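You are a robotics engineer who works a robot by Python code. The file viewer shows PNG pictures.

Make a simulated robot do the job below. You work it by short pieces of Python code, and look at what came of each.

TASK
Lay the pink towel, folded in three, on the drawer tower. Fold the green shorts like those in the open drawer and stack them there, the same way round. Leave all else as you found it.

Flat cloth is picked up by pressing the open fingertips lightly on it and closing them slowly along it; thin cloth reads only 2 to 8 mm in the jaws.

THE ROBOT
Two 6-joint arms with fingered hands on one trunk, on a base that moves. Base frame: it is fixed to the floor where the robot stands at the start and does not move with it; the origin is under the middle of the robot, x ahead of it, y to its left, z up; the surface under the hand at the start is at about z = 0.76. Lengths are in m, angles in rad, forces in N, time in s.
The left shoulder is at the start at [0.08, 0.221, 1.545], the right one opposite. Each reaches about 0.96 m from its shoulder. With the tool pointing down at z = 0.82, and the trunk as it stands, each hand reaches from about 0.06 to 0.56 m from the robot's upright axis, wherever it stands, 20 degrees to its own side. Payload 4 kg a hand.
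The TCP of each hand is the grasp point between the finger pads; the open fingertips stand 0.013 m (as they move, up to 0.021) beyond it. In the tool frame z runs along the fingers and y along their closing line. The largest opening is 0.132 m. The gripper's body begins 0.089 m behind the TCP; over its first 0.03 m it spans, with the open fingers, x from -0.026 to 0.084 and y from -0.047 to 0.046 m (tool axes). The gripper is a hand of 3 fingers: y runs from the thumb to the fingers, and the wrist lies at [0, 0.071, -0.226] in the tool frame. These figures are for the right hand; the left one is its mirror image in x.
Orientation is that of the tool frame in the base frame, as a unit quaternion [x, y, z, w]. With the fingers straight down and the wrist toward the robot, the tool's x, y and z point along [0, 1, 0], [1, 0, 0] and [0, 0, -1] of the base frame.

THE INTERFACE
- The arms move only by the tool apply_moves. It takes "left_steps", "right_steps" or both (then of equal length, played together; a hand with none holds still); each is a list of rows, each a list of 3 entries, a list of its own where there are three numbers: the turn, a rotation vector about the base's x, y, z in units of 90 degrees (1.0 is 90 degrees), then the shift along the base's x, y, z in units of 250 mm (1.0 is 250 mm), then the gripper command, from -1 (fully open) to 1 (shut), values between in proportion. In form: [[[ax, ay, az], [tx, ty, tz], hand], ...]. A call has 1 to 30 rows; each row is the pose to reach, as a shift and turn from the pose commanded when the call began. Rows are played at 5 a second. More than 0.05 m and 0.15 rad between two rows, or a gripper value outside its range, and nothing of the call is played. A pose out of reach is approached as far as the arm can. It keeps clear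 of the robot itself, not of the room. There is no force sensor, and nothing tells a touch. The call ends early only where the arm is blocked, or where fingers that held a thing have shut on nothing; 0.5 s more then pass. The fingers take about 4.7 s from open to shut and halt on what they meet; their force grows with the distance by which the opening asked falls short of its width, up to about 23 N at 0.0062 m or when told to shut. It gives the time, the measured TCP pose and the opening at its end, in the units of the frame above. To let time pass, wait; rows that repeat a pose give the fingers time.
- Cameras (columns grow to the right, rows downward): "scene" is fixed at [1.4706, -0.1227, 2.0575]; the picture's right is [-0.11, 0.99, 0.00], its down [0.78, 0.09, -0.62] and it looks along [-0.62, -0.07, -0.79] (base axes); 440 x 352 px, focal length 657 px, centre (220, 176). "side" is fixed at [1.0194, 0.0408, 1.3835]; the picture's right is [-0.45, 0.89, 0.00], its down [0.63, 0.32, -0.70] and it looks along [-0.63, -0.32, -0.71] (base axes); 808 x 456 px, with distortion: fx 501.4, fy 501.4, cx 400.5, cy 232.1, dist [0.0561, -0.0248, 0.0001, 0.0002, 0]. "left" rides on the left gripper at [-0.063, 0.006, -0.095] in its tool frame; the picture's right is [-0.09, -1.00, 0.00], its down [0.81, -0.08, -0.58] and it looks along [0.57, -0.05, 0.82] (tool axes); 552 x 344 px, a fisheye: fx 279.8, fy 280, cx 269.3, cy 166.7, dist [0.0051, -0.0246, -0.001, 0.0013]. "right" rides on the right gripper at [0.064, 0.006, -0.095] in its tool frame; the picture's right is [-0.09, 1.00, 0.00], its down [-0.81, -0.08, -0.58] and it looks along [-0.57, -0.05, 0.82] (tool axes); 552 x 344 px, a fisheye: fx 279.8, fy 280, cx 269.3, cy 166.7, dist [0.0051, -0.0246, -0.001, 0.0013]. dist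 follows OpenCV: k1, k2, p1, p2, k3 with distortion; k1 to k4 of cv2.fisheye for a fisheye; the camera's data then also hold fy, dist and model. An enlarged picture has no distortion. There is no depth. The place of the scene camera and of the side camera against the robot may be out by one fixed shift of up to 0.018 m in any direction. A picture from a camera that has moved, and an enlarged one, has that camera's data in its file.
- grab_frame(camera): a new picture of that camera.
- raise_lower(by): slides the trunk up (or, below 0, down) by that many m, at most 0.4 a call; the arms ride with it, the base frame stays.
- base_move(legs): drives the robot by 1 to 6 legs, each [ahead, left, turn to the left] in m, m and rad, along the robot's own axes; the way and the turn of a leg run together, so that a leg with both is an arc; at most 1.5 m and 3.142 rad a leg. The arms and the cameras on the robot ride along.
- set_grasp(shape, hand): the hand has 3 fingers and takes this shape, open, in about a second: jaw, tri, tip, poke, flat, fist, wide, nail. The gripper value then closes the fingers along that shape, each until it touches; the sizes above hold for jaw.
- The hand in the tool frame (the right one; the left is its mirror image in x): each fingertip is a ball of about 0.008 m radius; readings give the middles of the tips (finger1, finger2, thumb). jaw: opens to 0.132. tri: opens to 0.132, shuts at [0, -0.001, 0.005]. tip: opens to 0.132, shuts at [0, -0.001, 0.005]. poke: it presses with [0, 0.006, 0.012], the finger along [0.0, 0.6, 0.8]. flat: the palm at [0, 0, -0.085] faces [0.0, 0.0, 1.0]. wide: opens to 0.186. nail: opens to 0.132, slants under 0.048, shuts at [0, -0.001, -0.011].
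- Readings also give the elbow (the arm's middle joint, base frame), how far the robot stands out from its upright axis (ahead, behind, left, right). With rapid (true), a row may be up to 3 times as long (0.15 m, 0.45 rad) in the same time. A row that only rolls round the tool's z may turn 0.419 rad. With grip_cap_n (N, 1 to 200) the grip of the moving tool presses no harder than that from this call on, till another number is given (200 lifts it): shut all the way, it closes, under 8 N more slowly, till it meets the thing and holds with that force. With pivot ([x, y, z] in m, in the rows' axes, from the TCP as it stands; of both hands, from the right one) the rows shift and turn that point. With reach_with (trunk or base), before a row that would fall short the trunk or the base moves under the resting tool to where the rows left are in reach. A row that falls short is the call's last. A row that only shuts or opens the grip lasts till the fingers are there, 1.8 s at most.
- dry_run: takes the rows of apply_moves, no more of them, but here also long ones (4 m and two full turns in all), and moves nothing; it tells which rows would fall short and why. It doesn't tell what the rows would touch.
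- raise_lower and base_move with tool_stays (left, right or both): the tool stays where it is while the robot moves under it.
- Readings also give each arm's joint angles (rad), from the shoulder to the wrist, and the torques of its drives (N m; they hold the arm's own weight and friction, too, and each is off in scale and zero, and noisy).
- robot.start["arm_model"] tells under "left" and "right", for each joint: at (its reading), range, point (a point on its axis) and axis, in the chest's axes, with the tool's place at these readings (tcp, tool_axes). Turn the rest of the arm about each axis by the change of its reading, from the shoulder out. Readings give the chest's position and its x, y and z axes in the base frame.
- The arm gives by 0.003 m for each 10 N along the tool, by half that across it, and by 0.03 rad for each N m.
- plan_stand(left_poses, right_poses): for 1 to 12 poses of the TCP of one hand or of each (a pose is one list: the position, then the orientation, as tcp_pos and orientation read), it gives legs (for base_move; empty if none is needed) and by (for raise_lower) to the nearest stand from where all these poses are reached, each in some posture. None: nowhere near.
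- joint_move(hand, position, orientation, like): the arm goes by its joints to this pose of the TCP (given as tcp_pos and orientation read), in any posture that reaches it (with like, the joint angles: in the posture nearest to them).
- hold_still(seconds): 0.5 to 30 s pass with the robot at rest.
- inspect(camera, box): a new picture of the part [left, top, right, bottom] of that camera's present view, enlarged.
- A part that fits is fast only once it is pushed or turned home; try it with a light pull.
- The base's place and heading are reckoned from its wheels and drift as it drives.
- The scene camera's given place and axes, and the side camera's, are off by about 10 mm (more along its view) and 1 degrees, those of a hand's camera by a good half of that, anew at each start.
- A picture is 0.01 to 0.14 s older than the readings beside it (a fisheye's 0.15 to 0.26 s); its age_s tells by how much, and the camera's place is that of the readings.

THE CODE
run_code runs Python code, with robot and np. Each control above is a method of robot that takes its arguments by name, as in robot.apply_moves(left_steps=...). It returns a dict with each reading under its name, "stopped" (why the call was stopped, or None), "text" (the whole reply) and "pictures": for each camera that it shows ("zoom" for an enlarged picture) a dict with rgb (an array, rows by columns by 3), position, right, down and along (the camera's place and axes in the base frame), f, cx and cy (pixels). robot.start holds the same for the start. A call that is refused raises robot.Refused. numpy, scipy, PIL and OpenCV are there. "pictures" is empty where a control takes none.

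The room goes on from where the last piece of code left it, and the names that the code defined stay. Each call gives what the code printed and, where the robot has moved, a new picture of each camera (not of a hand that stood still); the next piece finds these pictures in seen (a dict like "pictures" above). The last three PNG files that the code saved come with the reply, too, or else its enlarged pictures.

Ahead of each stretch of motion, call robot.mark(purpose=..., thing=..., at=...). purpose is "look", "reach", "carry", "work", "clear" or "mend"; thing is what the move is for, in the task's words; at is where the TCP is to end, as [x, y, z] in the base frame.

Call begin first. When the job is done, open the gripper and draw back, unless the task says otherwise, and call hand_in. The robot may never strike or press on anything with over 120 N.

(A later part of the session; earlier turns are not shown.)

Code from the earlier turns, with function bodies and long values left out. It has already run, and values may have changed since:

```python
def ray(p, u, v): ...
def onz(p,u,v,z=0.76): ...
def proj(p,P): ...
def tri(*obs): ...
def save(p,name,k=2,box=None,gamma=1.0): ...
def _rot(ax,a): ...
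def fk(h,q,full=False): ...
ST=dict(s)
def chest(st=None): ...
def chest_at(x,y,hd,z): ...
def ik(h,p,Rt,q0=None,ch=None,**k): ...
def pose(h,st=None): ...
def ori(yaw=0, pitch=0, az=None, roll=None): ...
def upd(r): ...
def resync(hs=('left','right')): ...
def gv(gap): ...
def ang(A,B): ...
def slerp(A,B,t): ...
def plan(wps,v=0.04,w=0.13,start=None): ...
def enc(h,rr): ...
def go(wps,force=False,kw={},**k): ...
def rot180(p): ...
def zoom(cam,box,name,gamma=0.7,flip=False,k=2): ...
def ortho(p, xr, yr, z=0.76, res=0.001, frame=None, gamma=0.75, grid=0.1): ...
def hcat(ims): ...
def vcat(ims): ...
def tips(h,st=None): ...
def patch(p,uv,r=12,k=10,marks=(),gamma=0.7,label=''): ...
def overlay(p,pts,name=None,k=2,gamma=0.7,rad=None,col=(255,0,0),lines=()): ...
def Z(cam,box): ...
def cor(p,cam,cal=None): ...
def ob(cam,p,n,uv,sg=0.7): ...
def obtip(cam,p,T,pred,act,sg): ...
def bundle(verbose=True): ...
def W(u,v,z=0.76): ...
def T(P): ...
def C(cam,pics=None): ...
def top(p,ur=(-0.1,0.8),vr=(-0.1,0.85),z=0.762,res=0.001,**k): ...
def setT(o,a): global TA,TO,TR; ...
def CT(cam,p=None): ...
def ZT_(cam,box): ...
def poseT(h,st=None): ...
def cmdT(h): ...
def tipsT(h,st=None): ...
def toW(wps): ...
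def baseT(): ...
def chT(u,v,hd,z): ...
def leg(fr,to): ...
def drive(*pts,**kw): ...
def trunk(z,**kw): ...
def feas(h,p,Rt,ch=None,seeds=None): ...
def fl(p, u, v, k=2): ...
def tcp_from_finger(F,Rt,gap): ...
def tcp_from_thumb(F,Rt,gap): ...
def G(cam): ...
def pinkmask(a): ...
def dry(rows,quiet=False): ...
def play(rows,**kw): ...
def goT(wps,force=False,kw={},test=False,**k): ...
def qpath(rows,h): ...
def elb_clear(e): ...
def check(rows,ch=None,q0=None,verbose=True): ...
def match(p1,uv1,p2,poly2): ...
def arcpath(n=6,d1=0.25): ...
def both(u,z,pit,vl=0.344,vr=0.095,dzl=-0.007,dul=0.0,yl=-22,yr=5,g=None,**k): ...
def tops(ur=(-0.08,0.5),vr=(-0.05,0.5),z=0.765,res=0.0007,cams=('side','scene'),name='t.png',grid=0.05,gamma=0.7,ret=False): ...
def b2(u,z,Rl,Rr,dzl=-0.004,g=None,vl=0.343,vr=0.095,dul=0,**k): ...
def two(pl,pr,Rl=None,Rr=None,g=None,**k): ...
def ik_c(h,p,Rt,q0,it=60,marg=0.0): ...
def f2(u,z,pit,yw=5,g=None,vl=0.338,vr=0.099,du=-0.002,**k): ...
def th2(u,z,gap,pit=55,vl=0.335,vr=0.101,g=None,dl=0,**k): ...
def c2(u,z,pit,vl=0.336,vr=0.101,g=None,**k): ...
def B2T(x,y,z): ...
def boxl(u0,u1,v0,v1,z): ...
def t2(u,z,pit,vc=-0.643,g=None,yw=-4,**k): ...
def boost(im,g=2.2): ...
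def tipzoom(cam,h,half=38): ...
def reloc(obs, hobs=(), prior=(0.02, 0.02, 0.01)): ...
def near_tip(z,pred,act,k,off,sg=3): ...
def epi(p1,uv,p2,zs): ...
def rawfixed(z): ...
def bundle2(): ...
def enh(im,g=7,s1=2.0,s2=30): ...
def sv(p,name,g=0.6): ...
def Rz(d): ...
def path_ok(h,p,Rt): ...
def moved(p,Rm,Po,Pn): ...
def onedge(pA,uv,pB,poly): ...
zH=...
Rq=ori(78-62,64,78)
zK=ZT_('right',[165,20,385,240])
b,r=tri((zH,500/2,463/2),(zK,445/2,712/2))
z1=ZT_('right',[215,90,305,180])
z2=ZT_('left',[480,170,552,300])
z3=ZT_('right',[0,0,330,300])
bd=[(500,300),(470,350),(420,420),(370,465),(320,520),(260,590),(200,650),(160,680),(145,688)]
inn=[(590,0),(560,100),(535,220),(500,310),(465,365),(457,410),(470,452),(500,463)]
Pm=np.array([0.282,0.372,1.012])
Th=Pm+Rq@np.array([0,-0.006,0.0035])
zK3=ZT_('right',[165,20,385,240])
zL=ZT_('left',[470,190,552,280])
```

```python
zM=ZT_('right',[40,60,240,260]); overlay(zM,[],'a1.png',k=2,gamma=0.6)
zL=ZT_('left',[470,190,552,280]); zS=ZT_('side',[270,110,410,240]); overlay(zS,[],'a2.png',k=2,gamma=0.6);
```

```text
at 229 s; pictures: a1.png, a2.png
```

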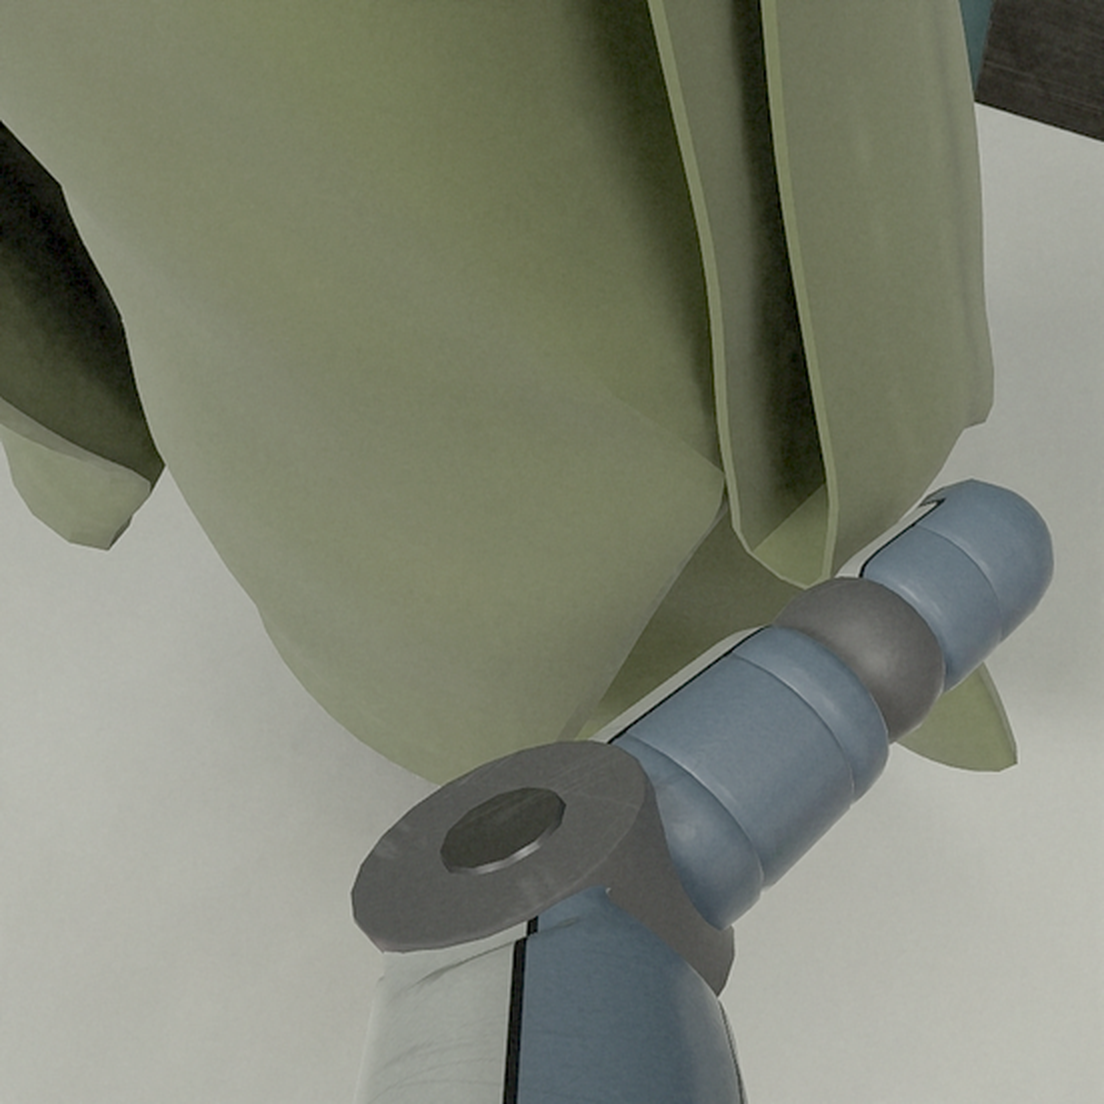

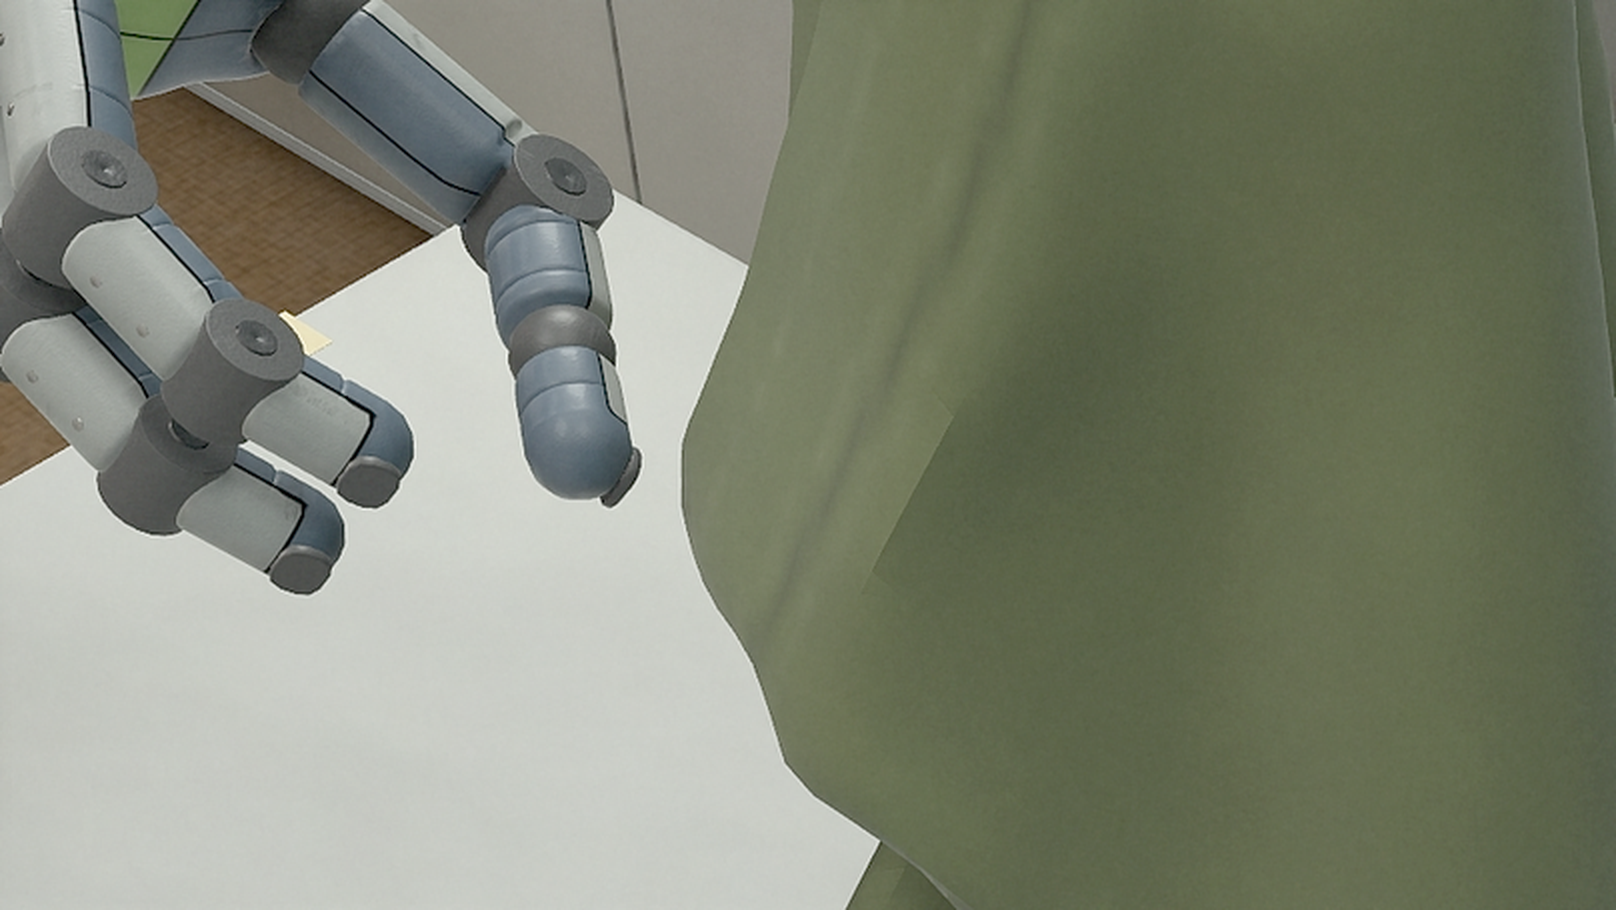

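```python
print(ST['left_joint angles'])
for az in (100,115,130):
  for dl in (-50,-75):
    for pit in (65,76):
        print(az,dl,pit,path_ok('left',(0.2,0.44,1.32),ori(az+dl,pit,az)))
```

```text
[-0.407, 0.384, 0.0, 1.902, -0.524, -1.798, 1.068]
100 -50 65 (np.int64(0), np.float64(0.1), np.float64(0.286), array([-0.33,  0.35,  0.  ,  2.01, -0.8 , -1.91, -0.54]))
100 -50 76 (np.int64(0), np.float64(0.3), np.float64(0.258), array([-0.36,  0.25,  0.  ,  2.03, -0.85, -1.71, -0.38]))
100 -75 65 (np.int64(0), np.float64(0.29), np.float64(0.274), array([-0.37,  0.3 ,  0.  ,  1.99, -1.04, -1.72, -0.86]))
100 -75 76 (np.int64(0), np.float64(0.45), np.float64(0.245), array([-0.4 ,  0.21,  0.  ,  1.99, -1.11, -1.55, -0.65]))
115 -50 65 (np.int64(5), np.float64(0.0), np.float64(0.298), array([-0.39,  0.42,  0.  ,  1.87, -0.94, -2.01, -0.31]))
115 -50 76 (np.int64(0), np.float64(0.12), np.float64(0.282), array([-0.44,  0.35,  0.  ,  1.88, -1.02, -1.89, -0.18]))
115 -75 65 (np.int64(0), np.float64(0.09), np.float64(0.298), array([-0.44,  0.41,  0.  ,  1.83, -1.2 , -1.91, -0.69]))
115 -75 76 (np.int64(0), np.float64(0.22), np.float64(0.274), array([-0.47,  0.33,  0.  ,  1.82, -1.29, -1.79, -0.5 ]))
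130 -50 65 (np.int64(7), np.float64(0.0), np.float64(0.302), array([-0.41,  0.46,  0.  ,  1.7 , -0.99, -2.01, -0.05]))
130 -50 76 (np.int64(4), np.float64(0.0), np.float64(0.301), array([-0.46,  0.45,  0.  ,  1.69, -1.11, -2.01,  0.04]))
130 -75 65 (np.int64(9), np.float64(0.0), np.float64(0.301), array([-0.44,  0.48,  0.  ,  1.66, -1.29, -2.01, -0.51]))
130 -75 76 (np.int64(7), np.float64(0.0), np.float64(0.301), array([-0.49,  0.47,  0.  ,  1.6 , -1.39, -2.01, -0.36]))
at 229 s; pictures: none, as the robot has not moved
```

```python
Rq2=ori(85-65,64,85)
goT([{'right':((0.285,0.335,1.035),Rq2,None),'n':2},{'left':((0.2,0.44,1.32),ori(102-80,70,102),None),'right':((0.24,0.285,1.05),Rq2,gv(0.044)),'n':14}])
upd(robot.hold_still(seconds=1.5))
zH=ZT_('right',[130,0,400,240]); overlay(zH,[],'a1.png',k=2,gamma=0.6);
```

```text
left 17 rows; bad [] 0 maxjump 0.13 margin 0.14 elbow 0.26 q [-0.4   0.26  0.    1.97 -1.14 -1.63 -0.8 ]
right 17 rows; bad [] 0 maxjump 0.07 margin 0.95 elbow 0.17 q [-0.92  0.    0.    1.59 -0.3  -0.68  1.93]
left [0.2004 0.4399 1.3212] err [ 0.0004 -0.0001  0.0012] 0.005 gap 0.0 t 233.1 tips(tool) [[-0.0117, 0.005, 0.0068], [0.0121, 0.0065, 0.0059], [-0.0005, -0.0058, 0.005]]
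right [0.2398 0.2846 1.0501] err [-0.0002 -0.0004  0.0001] 0.01 gap 0.0432 t 233.1 tips(tool) [[0.0124, 0.0284, 0.0053], [-0.0119, 0.0293, 0.0045], [0.0004, -0.0313, 0.004]]
at 235 s; pictures: scene, right, left, side, a1.png
```

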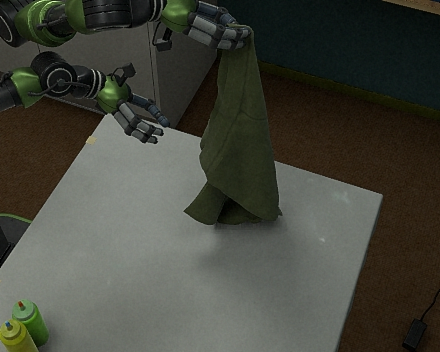

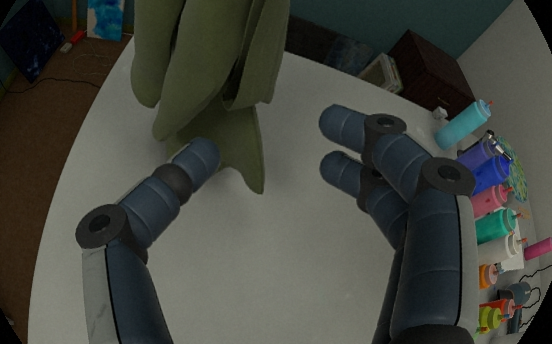

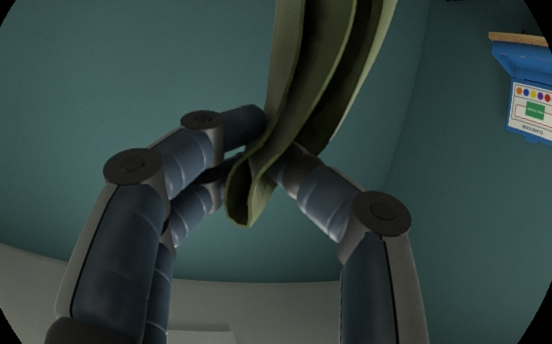

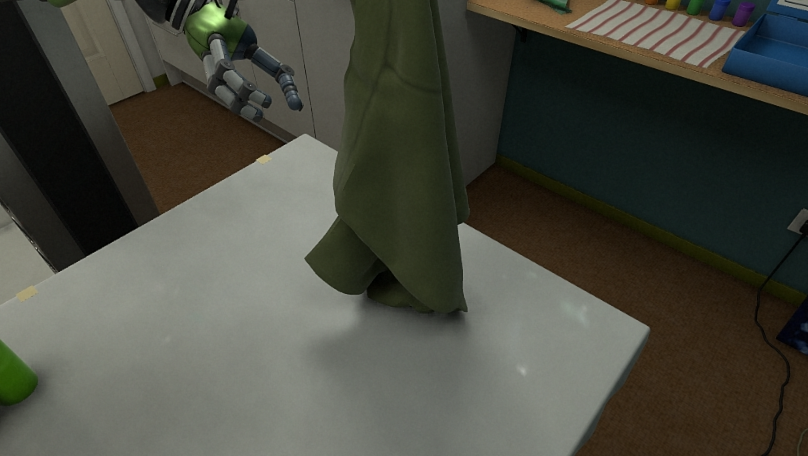

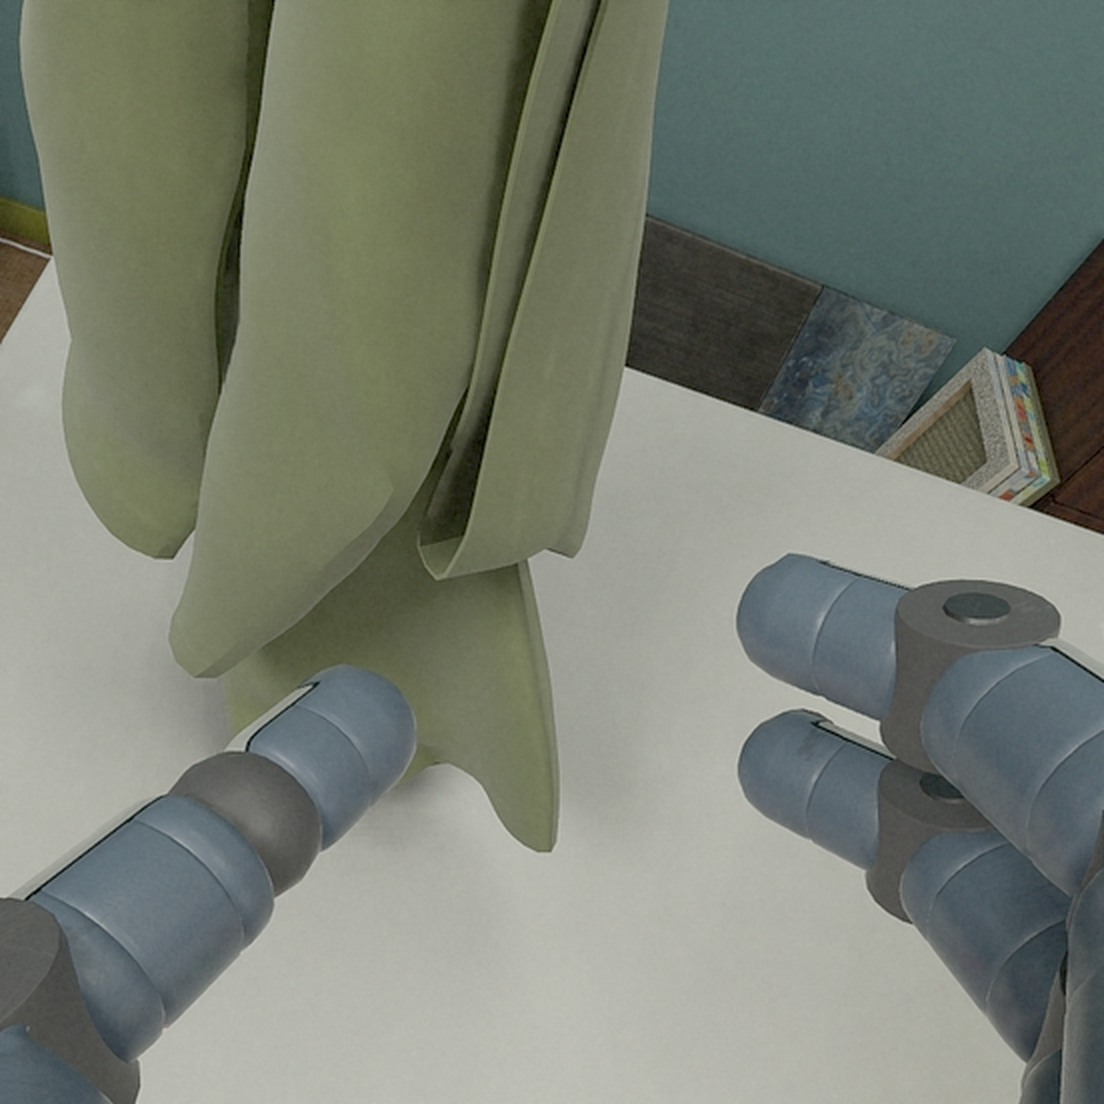

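```python
zS=ZT_('side',[280,130,400,250]); zL=ZT_('left',[200,0,400,30])
o,d=ray(zH,437/2,578/2); L=[o+d*(z_-o[2])/d[2] for z_ in (1.01,1.0,0.99,0.98,0.97)]; print(np.array(L).round(3))
overlay(zS,L,'a1.png',k=2,gamma=0.6); overlay(zL,L,'a2.png',k=2,gamma=0.6); print(proj(zL,L))
```

```text
[[0.222 0.336 1.01 ]
 [0.223 0.344 1.   ]
 [0.224 0.352 0.99 ]
 [0.225 0.36  0.98 ]
 [0.226 0.368 0.97 ]]
[[62443.2     3690.9421]
 [62443.2     4114.101 ]
 [62443.2     4622.7998]
 [62443.2     5245.8923]
 [62443.2     6026.853 ]]
at 235 s; pictures: a1.png, a2.png
```

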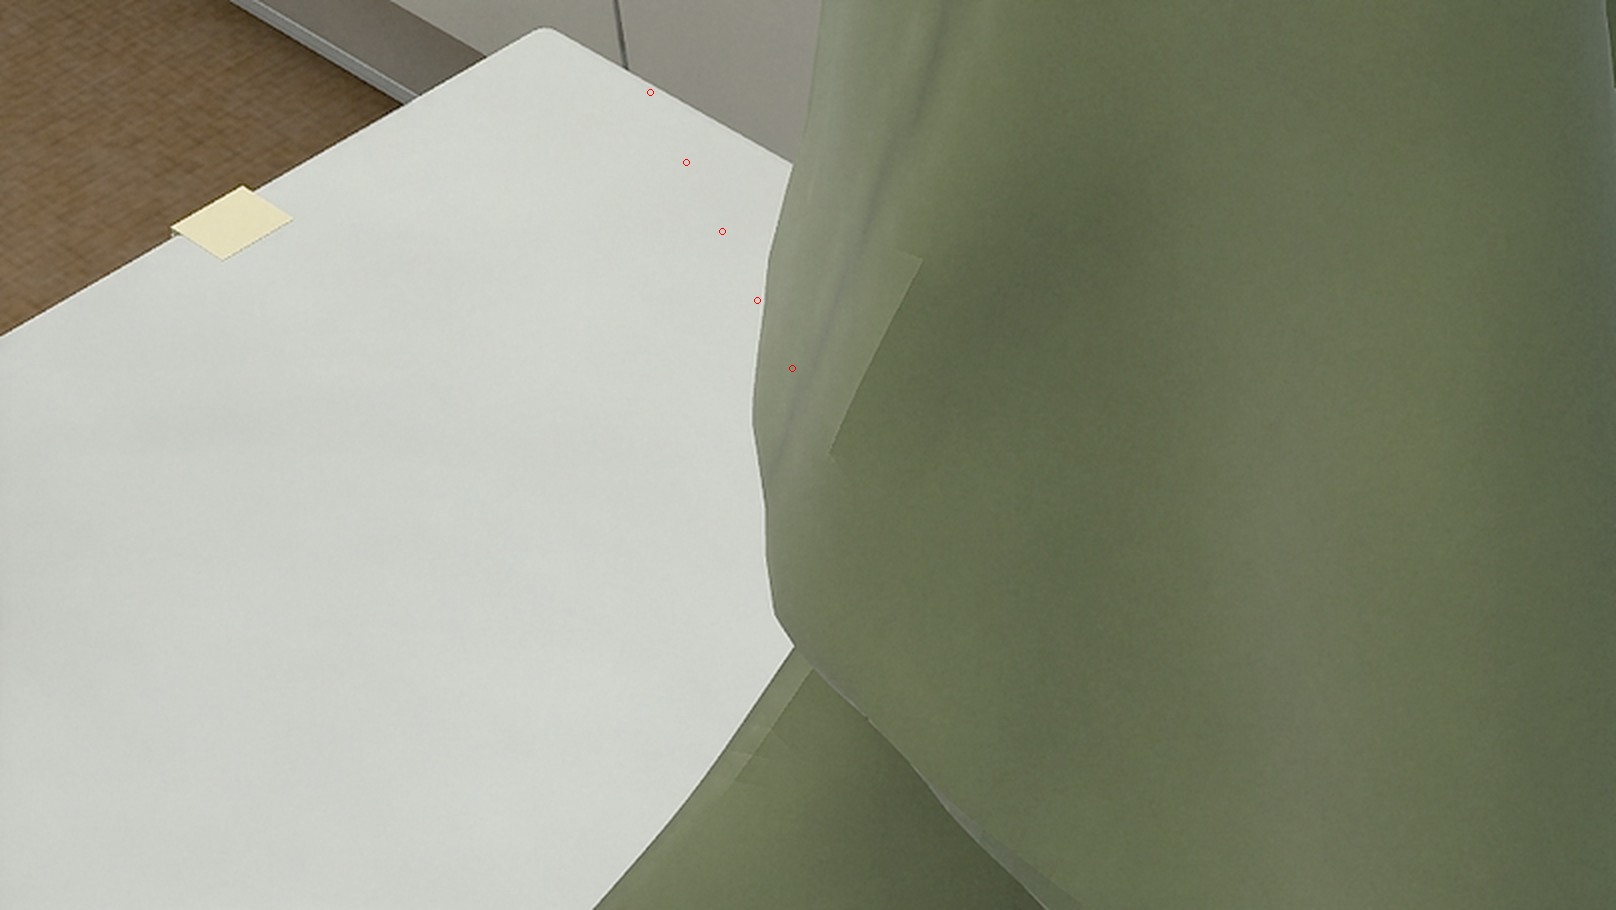

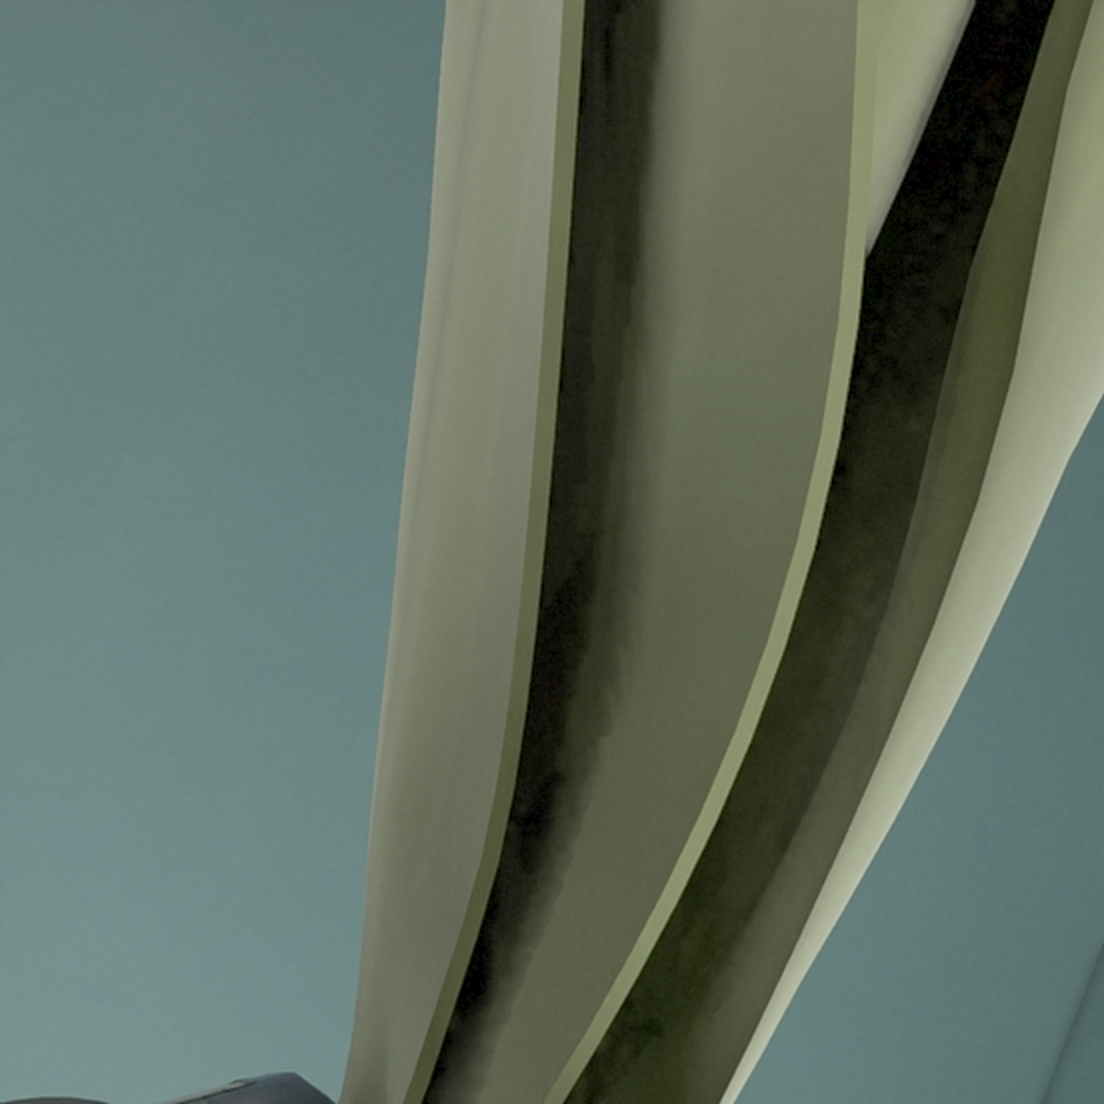

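```python
Rq3=ori(74-55,64,74); print(Rq3.round(2))
Th=np.array([0.200,0.328,0.963]); P=tcp_from_thumb(Th,Rq3,0.044)
robot.mark(purpose='reach',thing='green shorts',at=W(0.24,0.38,0.985).tolist())
goT([{'right':(P,Rq3,None),'v':0.022}])
zK=ZT_('right',[150,20,370,240]); overlay(zK,L,'a1.png',k=2,gamma=0.6);
```

```text
[[-0.45  0.86  0.25]
 [ 0.5   0.02  0.86]
 [ 0.74  0.52 -0.44]]
right 4 rows; bad [] 0 maxjump 0.14 margin 0.83 elbow 0.175 q [-0.92  0.24  0.    1.12 -0.55 -0.64  2.17]
right [0.2255 0.325  0.9806] err [-0.0002 -0.0004  0.0001] 0.01 gap 0.0432 t 236.1 tips(tool) [[0.0124, 0.0284, 0.0053], [-0.0119, 0.0293, 0.0045], [0.0004, -0.0313, 0.004]]
at 237 s; pictures: scene, right, side, a1.png
```

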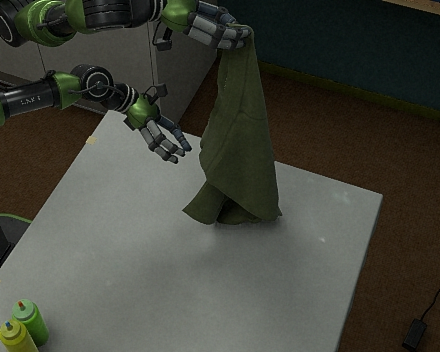

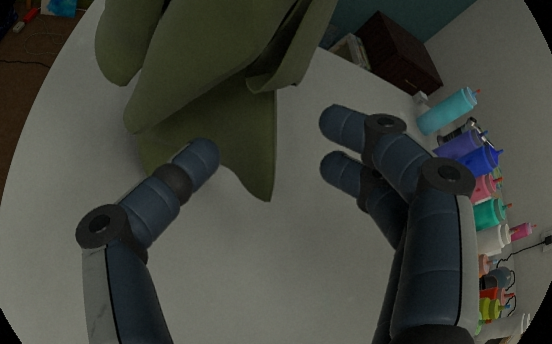

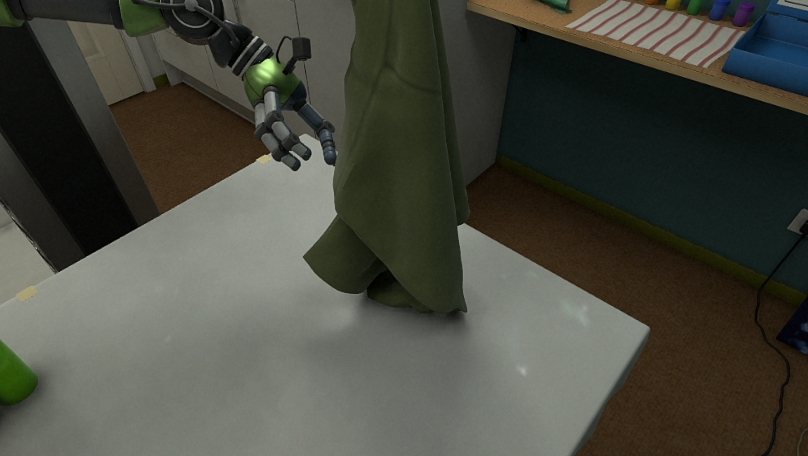

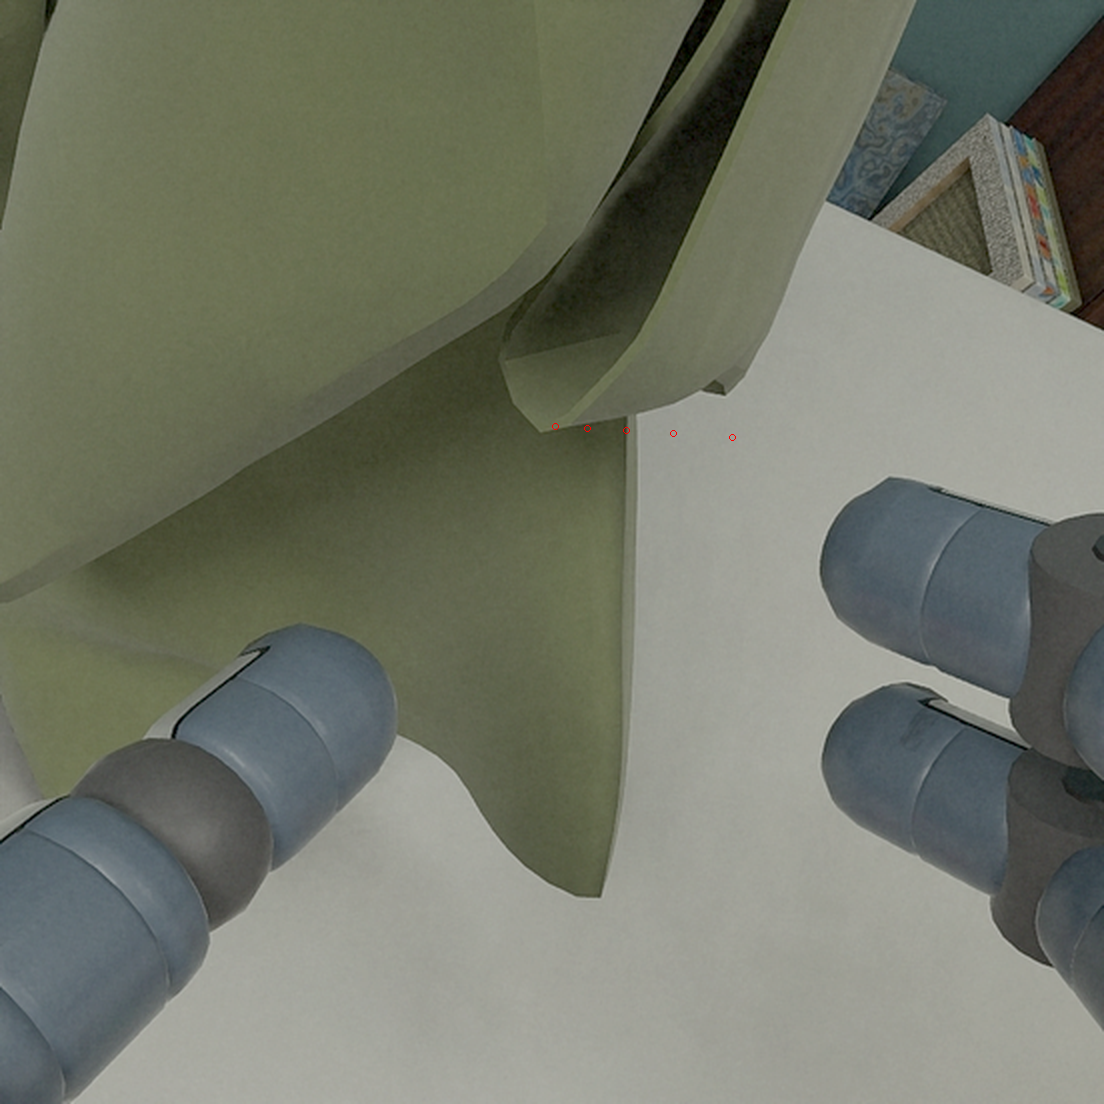

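```python
b,r=tri((zH,437/2,578/2),(zK,542/2,432/2)); print('b',b,r)
print('inner kink',tri((zH,418/2,545/2),(zK,499/2,360/2)))
print('far bottom',tri((zH,574/2,556/2),(zK,726/2,394/2)))
print('lobe kink',tri((zH,392/2,490/2),(zK,548/2,222/2)))
print('lobe corner',tri((zH,212/2,677/2),(zK,5/2,600/2)))
bd=[(500,200),(480,340),(465,400),(430,470),(400,520),(350,575),(290,625),(250,652),(212,677)]
for uv in [(640,130),(600,205),(550,270),(480,325),(400,375),(300,437),(150,525)]:
    X,r=onedge(zK,uv,zH,bd); print('lobe',uv,X,r)
outer=[(565,120),(525,280),(495,400),(470,520),(452,560),(437,578)]
for uv in [(745,100),(700,205),(655,310),(600,390)]:
    X,r=onedge(zK,uv,zH,outer); print('outer',uv,X,r)
bot=[(437,578),(480,570),(520,561),(548,550),(574,556)]
for uv in [(600,420),(650,410),(700,390)]:
    X,r=onedge(zK,uv,zH,bot); print('bottom',uv,X,r)
print('right leg',tri((zH,550/2,851/2),(zK,600/2,896/2)))
```

```text
b [0.2261 0.3713 0.9653] [0.0004, 0.0004]
inner kink (array([0.2199, 0.3798, 0.9657]), [0.0002, 0.0002])
far bottom (array([0.265 , 0.4036, 0.9514]), [0.0005, 0.0005])
lobe kink (array([0.2105, 0.3635, 1.    ]), [0.0003, 0.0003])
lobe corner (array([0.1686, 0.3821, 0.8735]), [0.0, 0.0])
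lobe (640, 130) [0.2188 0.3767 1.0037] 0.0001
lobe (600, 205) [0.2171 0.3718 0.998 ] 0.0001
lobe (550, 270) [0.2147 0.3677 0.9915] 0.0001
lobe (480, 325) [0.2121 0.3704 0.9789] 0.0
lobe (400, 375) [0.2086 0.3761 0.9615] 0.0001
lobe (300, 437) [0.2016 0.3796 0.94  ] 0.0001
lobe (150, 525) [0.187  0.3824 0.9061] 0.0
outer (745, 100) [0.2274 0.3797 1.0096] 0.0001
outer (700, 205) [0.2283 0.3765 0.9994] 0.0003
outer (655, 310) [0.2291 0.3719 0.9884] 0.0001
outer (600, 390) [0.2277 0.3681 0.9778] 0.0
bottom (600, 420) [0.23   0.368  0.9733] 0.0
bottom (650, 410) [0.2367 0.3716 0.974 ] 0.0
bottom (700, 390) [0.2475 0.3826 0.9694] 0.0
right leg (array([0.2932, 0.353 , 0.8529]), [0.0011, 0.0011])
at 237 s; pictures: none, as the robot has not moved
```

```python
g_=0.044
Ts=[(0.222,0.360,0.948),(0.234,0.389,0.942),(0.223,0.402,0.948),(0.222,0.403,0.962)]
goT([{'right':(tcp_from_thumb(np.array(t),Rq3,g_),Rq3,None),'v':0.017} for t in Ts])
zK2=ZT_('right',[150,20,370,240]); overlay(zK2,[b],'a1.png',k=2,gamma=0.6);
```

```text
right 8 rows; bad [] 0 maxjump 0.07 margin 0.86 elbow 0.212 q [-0.76  0.35  0.    0.96 -0.42 -0.53  1.98]
right [0.2474 0.3998 0.9795] err [-0.0003 -0.0007 -0.    ] 0.008 gap 0.0432 t 239.8 tips(tool) [[0.0124, 0.0284, 0.0053], [-0.0119, 0.0293, 0.0045], [0.0004, -0.0313, 0.004]]
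at 240 s; pictures: scene, right, side, a1.png
```

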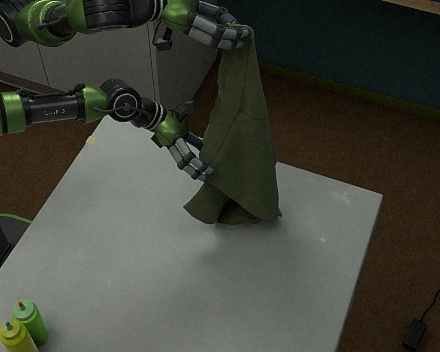

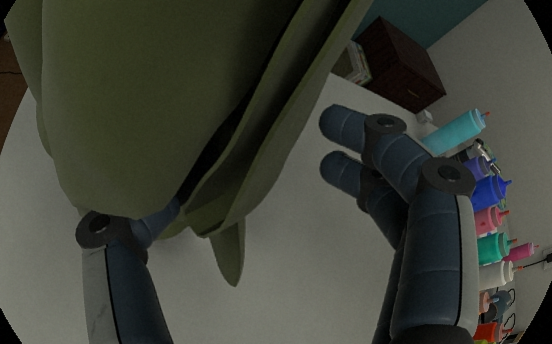

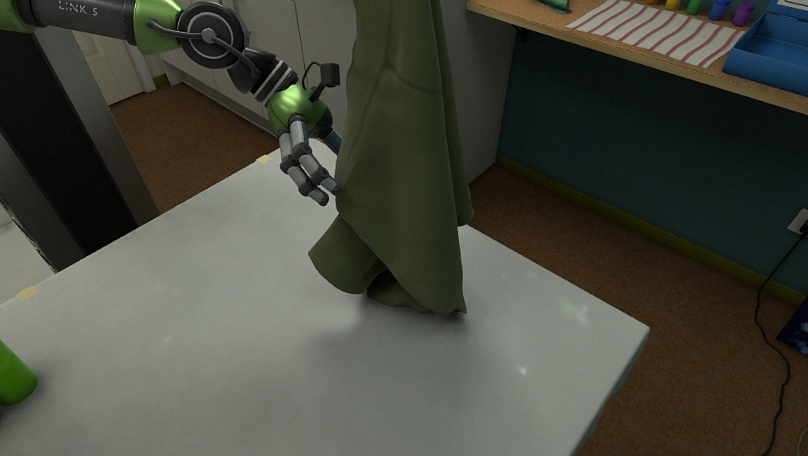

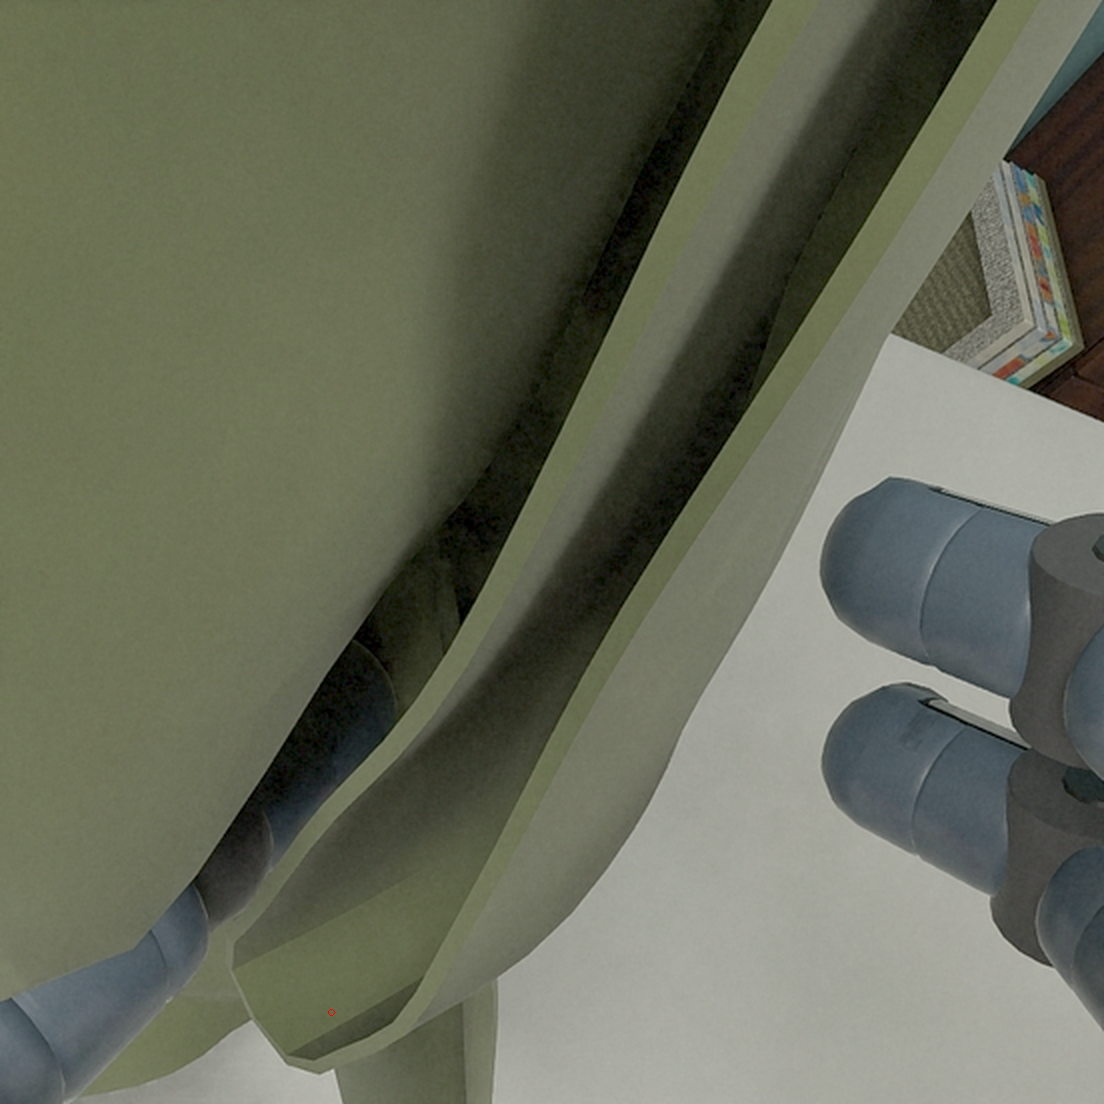

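```python
goT([{'right':((0.248,0.388,0.984),Rq3,gv(0.035)),'n':2},{'right':((0.243,0.384,0.978),Rq3,1.0),'n':7},{'right':(None,None,1.0),'n':1}])
zK3=ZT_('right',[150,20,370,240]); overlay(zK3,[b],'a1.png',k=2,gamma=0.6);
```

```text
right 10 rows; bad [] 0 maxjump 0.03 margin 0.96 elbow 0.238 q [-0.8   0.32  0.    1.   -0.45 -0.55  2.02]
right [0.2428 0.3838 0.9785] err [-0.0002 -0.0002  0.0005] 0.008 gap 0.0 t 243.0 tips(tool) [[0.0117, 0.0057, 0.0068], [-0.0121, 0.0069, 0.0059], [-0.0002, -0.0084, 0.0048]]
at 243 s; pictures: scene, right, side, a1.png
```

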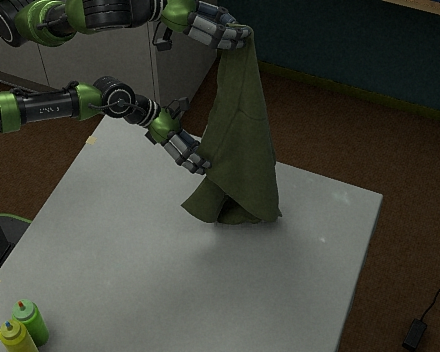

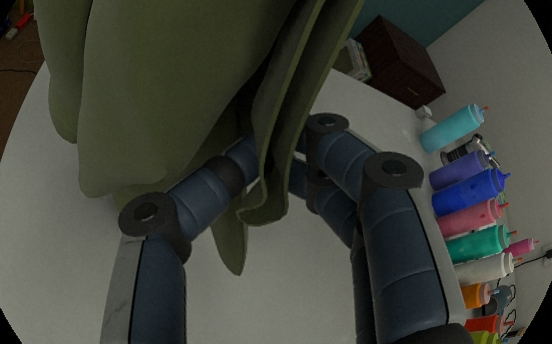

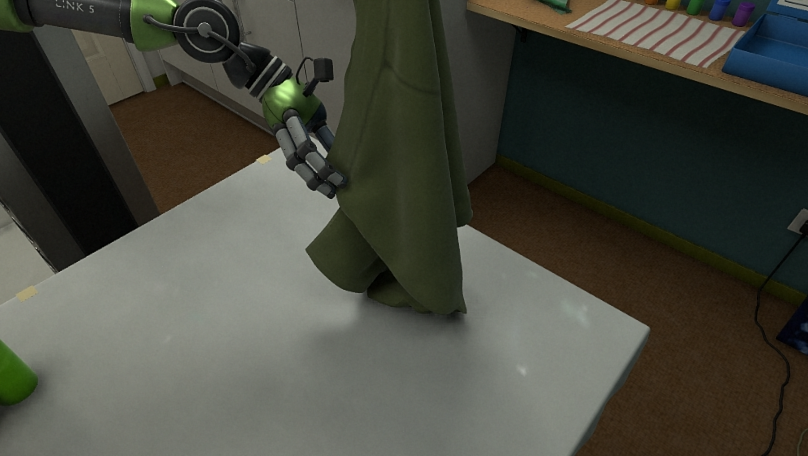

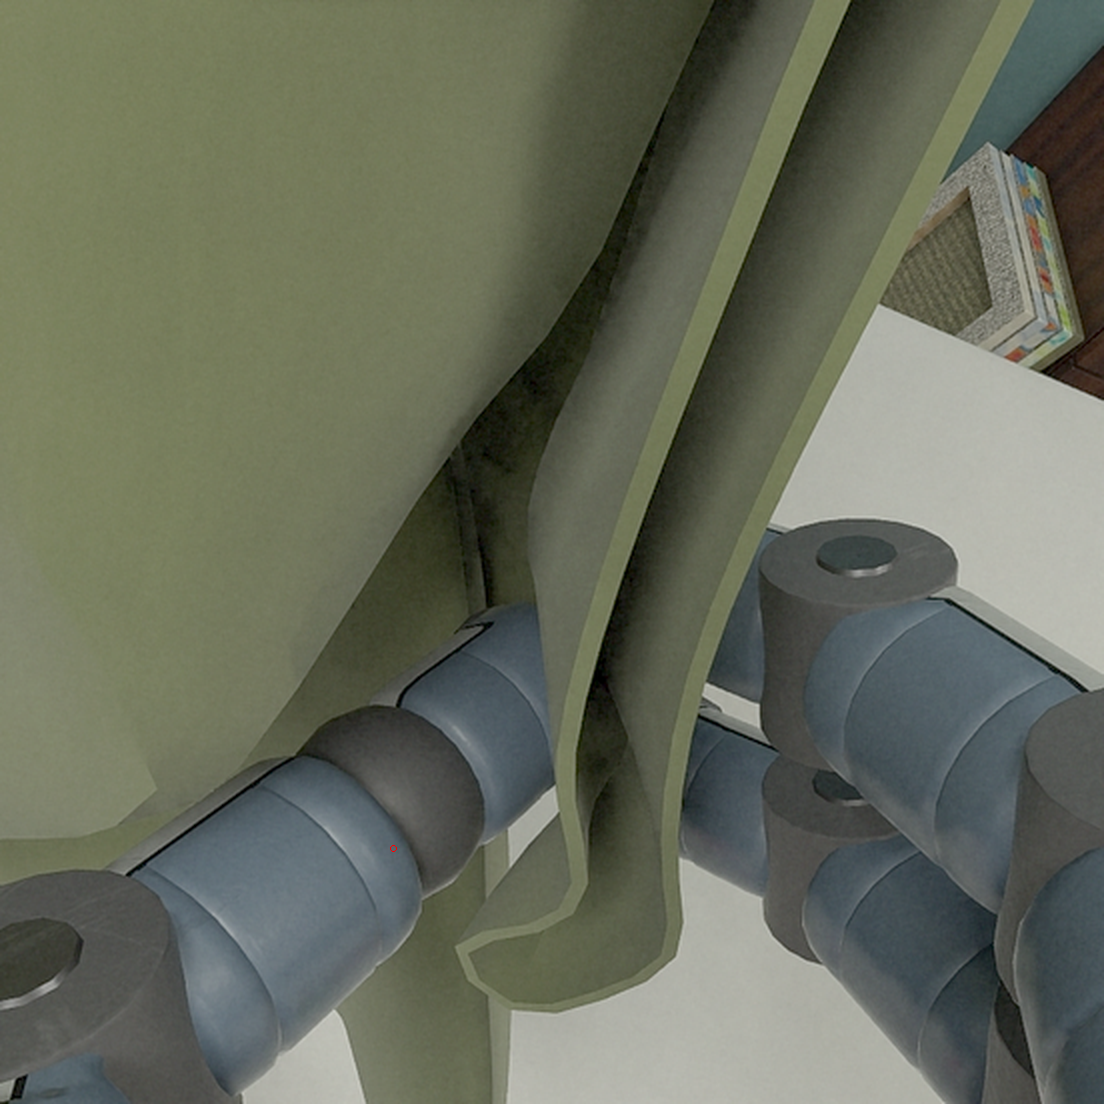

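```python
pl,Rl=cmdT('left'); pr,Rr=cmdT('right')
Rh=ori(90,68,90)
wps=[]
N=16
d0=(pr-pl)/np.linalg.norm(pr-pl); d1=np.array([1.,0,0]); a0=np.arccos(d0@d1)
for i in range(1,N+1):
    t=i/N; d=(np.sin((1-t)*a0)*d0+np.sin(t*a0)*d1)/np.sin(a0)
    L_=0.350-0.012*np.sin(np.pi*min(t*2,1)/2)+0.004*max(0,t*2-1)
    a=pl+(np.array([0.135,0.46,1.295])-pl)*t
    wps.append({'left':(a,slerp(Rl,Rh,t),None),'right':(a+d*L_,slerp(Rr,Rh,t),None),'n':1,'v':0.048,'w':0.149})
robot.mark(purpose='work',thing='green shorts',at=W(0.477,0.46,1.295).tolist())
r=goT(wps)
if r:
    upd(robot.hold_still(seconds=1.5))
    z1=ZT_('scene',[100,0,330,330]); overlay(z1,[],'a1.png',k=2.5,gamma=0.6)
```

```text
left 16 rows; bad [] 0 maxjump 0.08 margin 0.13 elbow 0.264 q [ 0.02  0.31  0.    2.03  0.02 -1.85 -0.03]
right 16 rows; bad [] 0 maxjump 0.2 margin 0.15 elbow 0.197 q [-0.25  0.32  0.    2.01 -0.13 -1.86  0.21]
left [0.1359 0.46   1.2959] err [0.0009 0.     0.0009] 0.007 gap 0.0 t 247.8 tips(tool) [[-0.0117, 0.005, 0.0068], [0.0121, 0.0065, 0.0059], [-0.0005, -0.0058, 0.005]]
right [0.4767 0.4593 1.2952] err [-0.0003 -0.0007  0.0002] 0.005 gap 0.0 t 247.8 tips(tool) [[0.0117, 0.0057, 0.0068], [-0.0114, 0.0055, 0.0065], [0.001, -0.0073, 0.0054]]
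at 250 s; pictures: scene, right, left, side, a1.png
```

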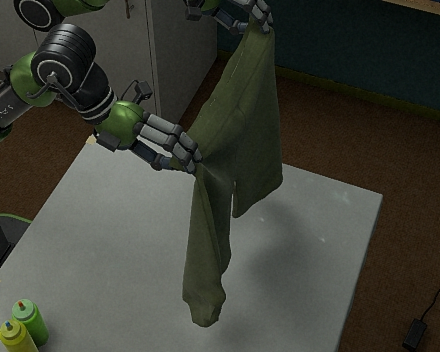

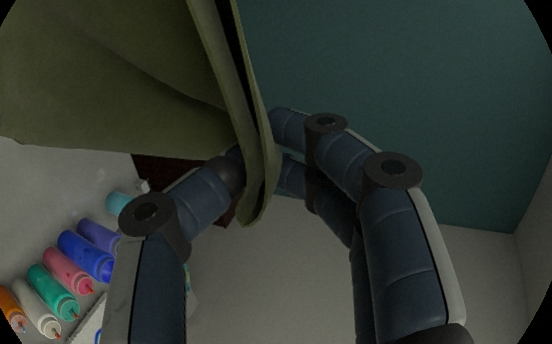

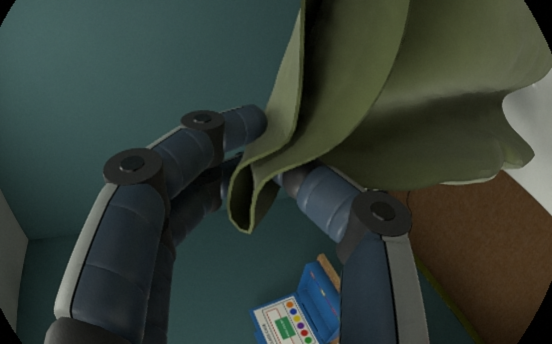

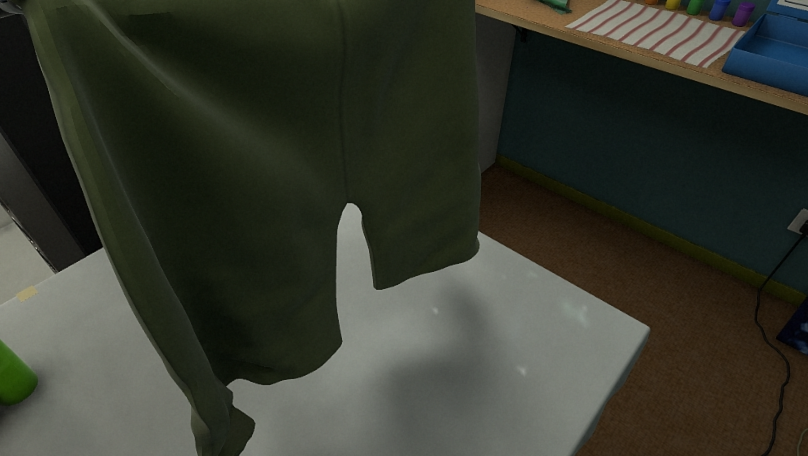

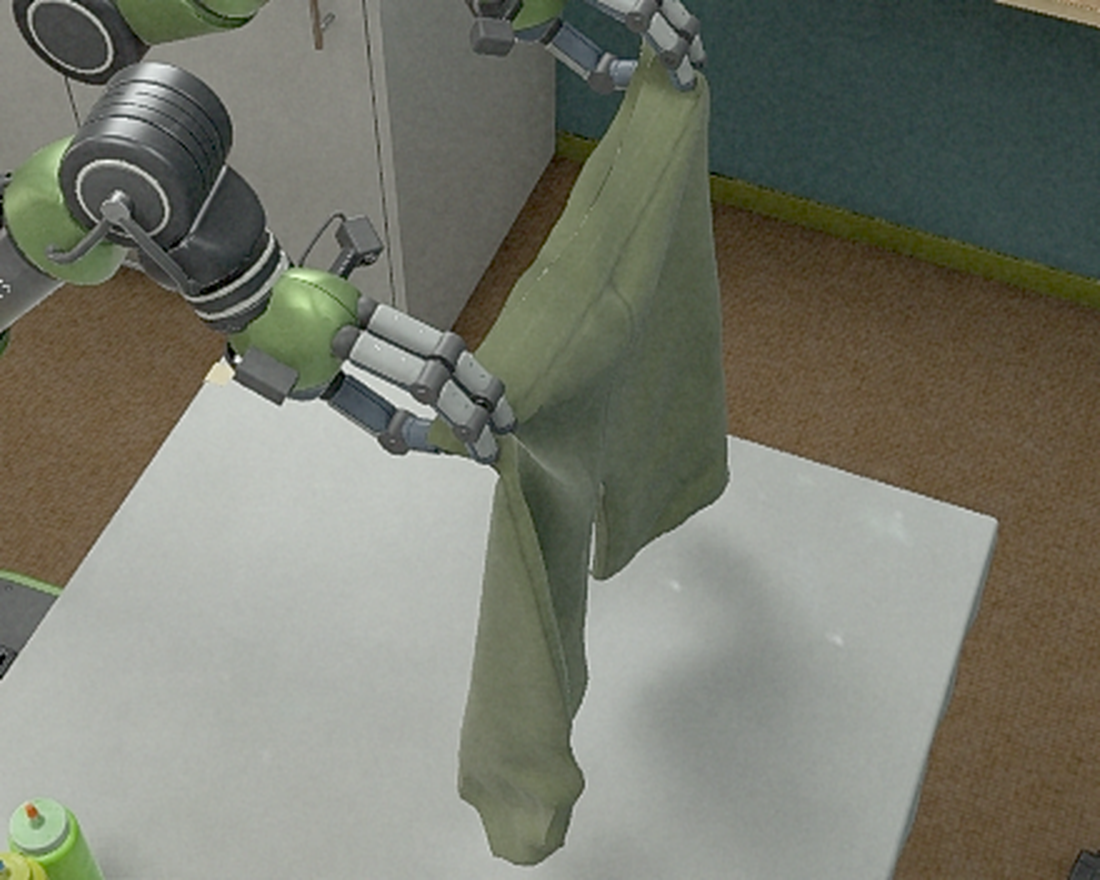

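```python
z1=ZT_('scene',[165,270,245,345]); z2=ZT_('side',[150,330,330,456]); z3=ZT_('left',[420,60,552,220]); z4=ZT_('right',[0,0,120,170])
hcat([overlay(z1,[],None,k=1.5,gamma=0.6),overlay(z2,[],None,k=1.2,gamma=0.5)]).save('a1.png')
overlay(z3,[],'a2.png',k=2,gamma=0.6); overlay(z4,[],'a3.png',k=2,gamma=0.6);
```

```text
at 254 s; pictures: a1.png, a2.png, a3.png
```

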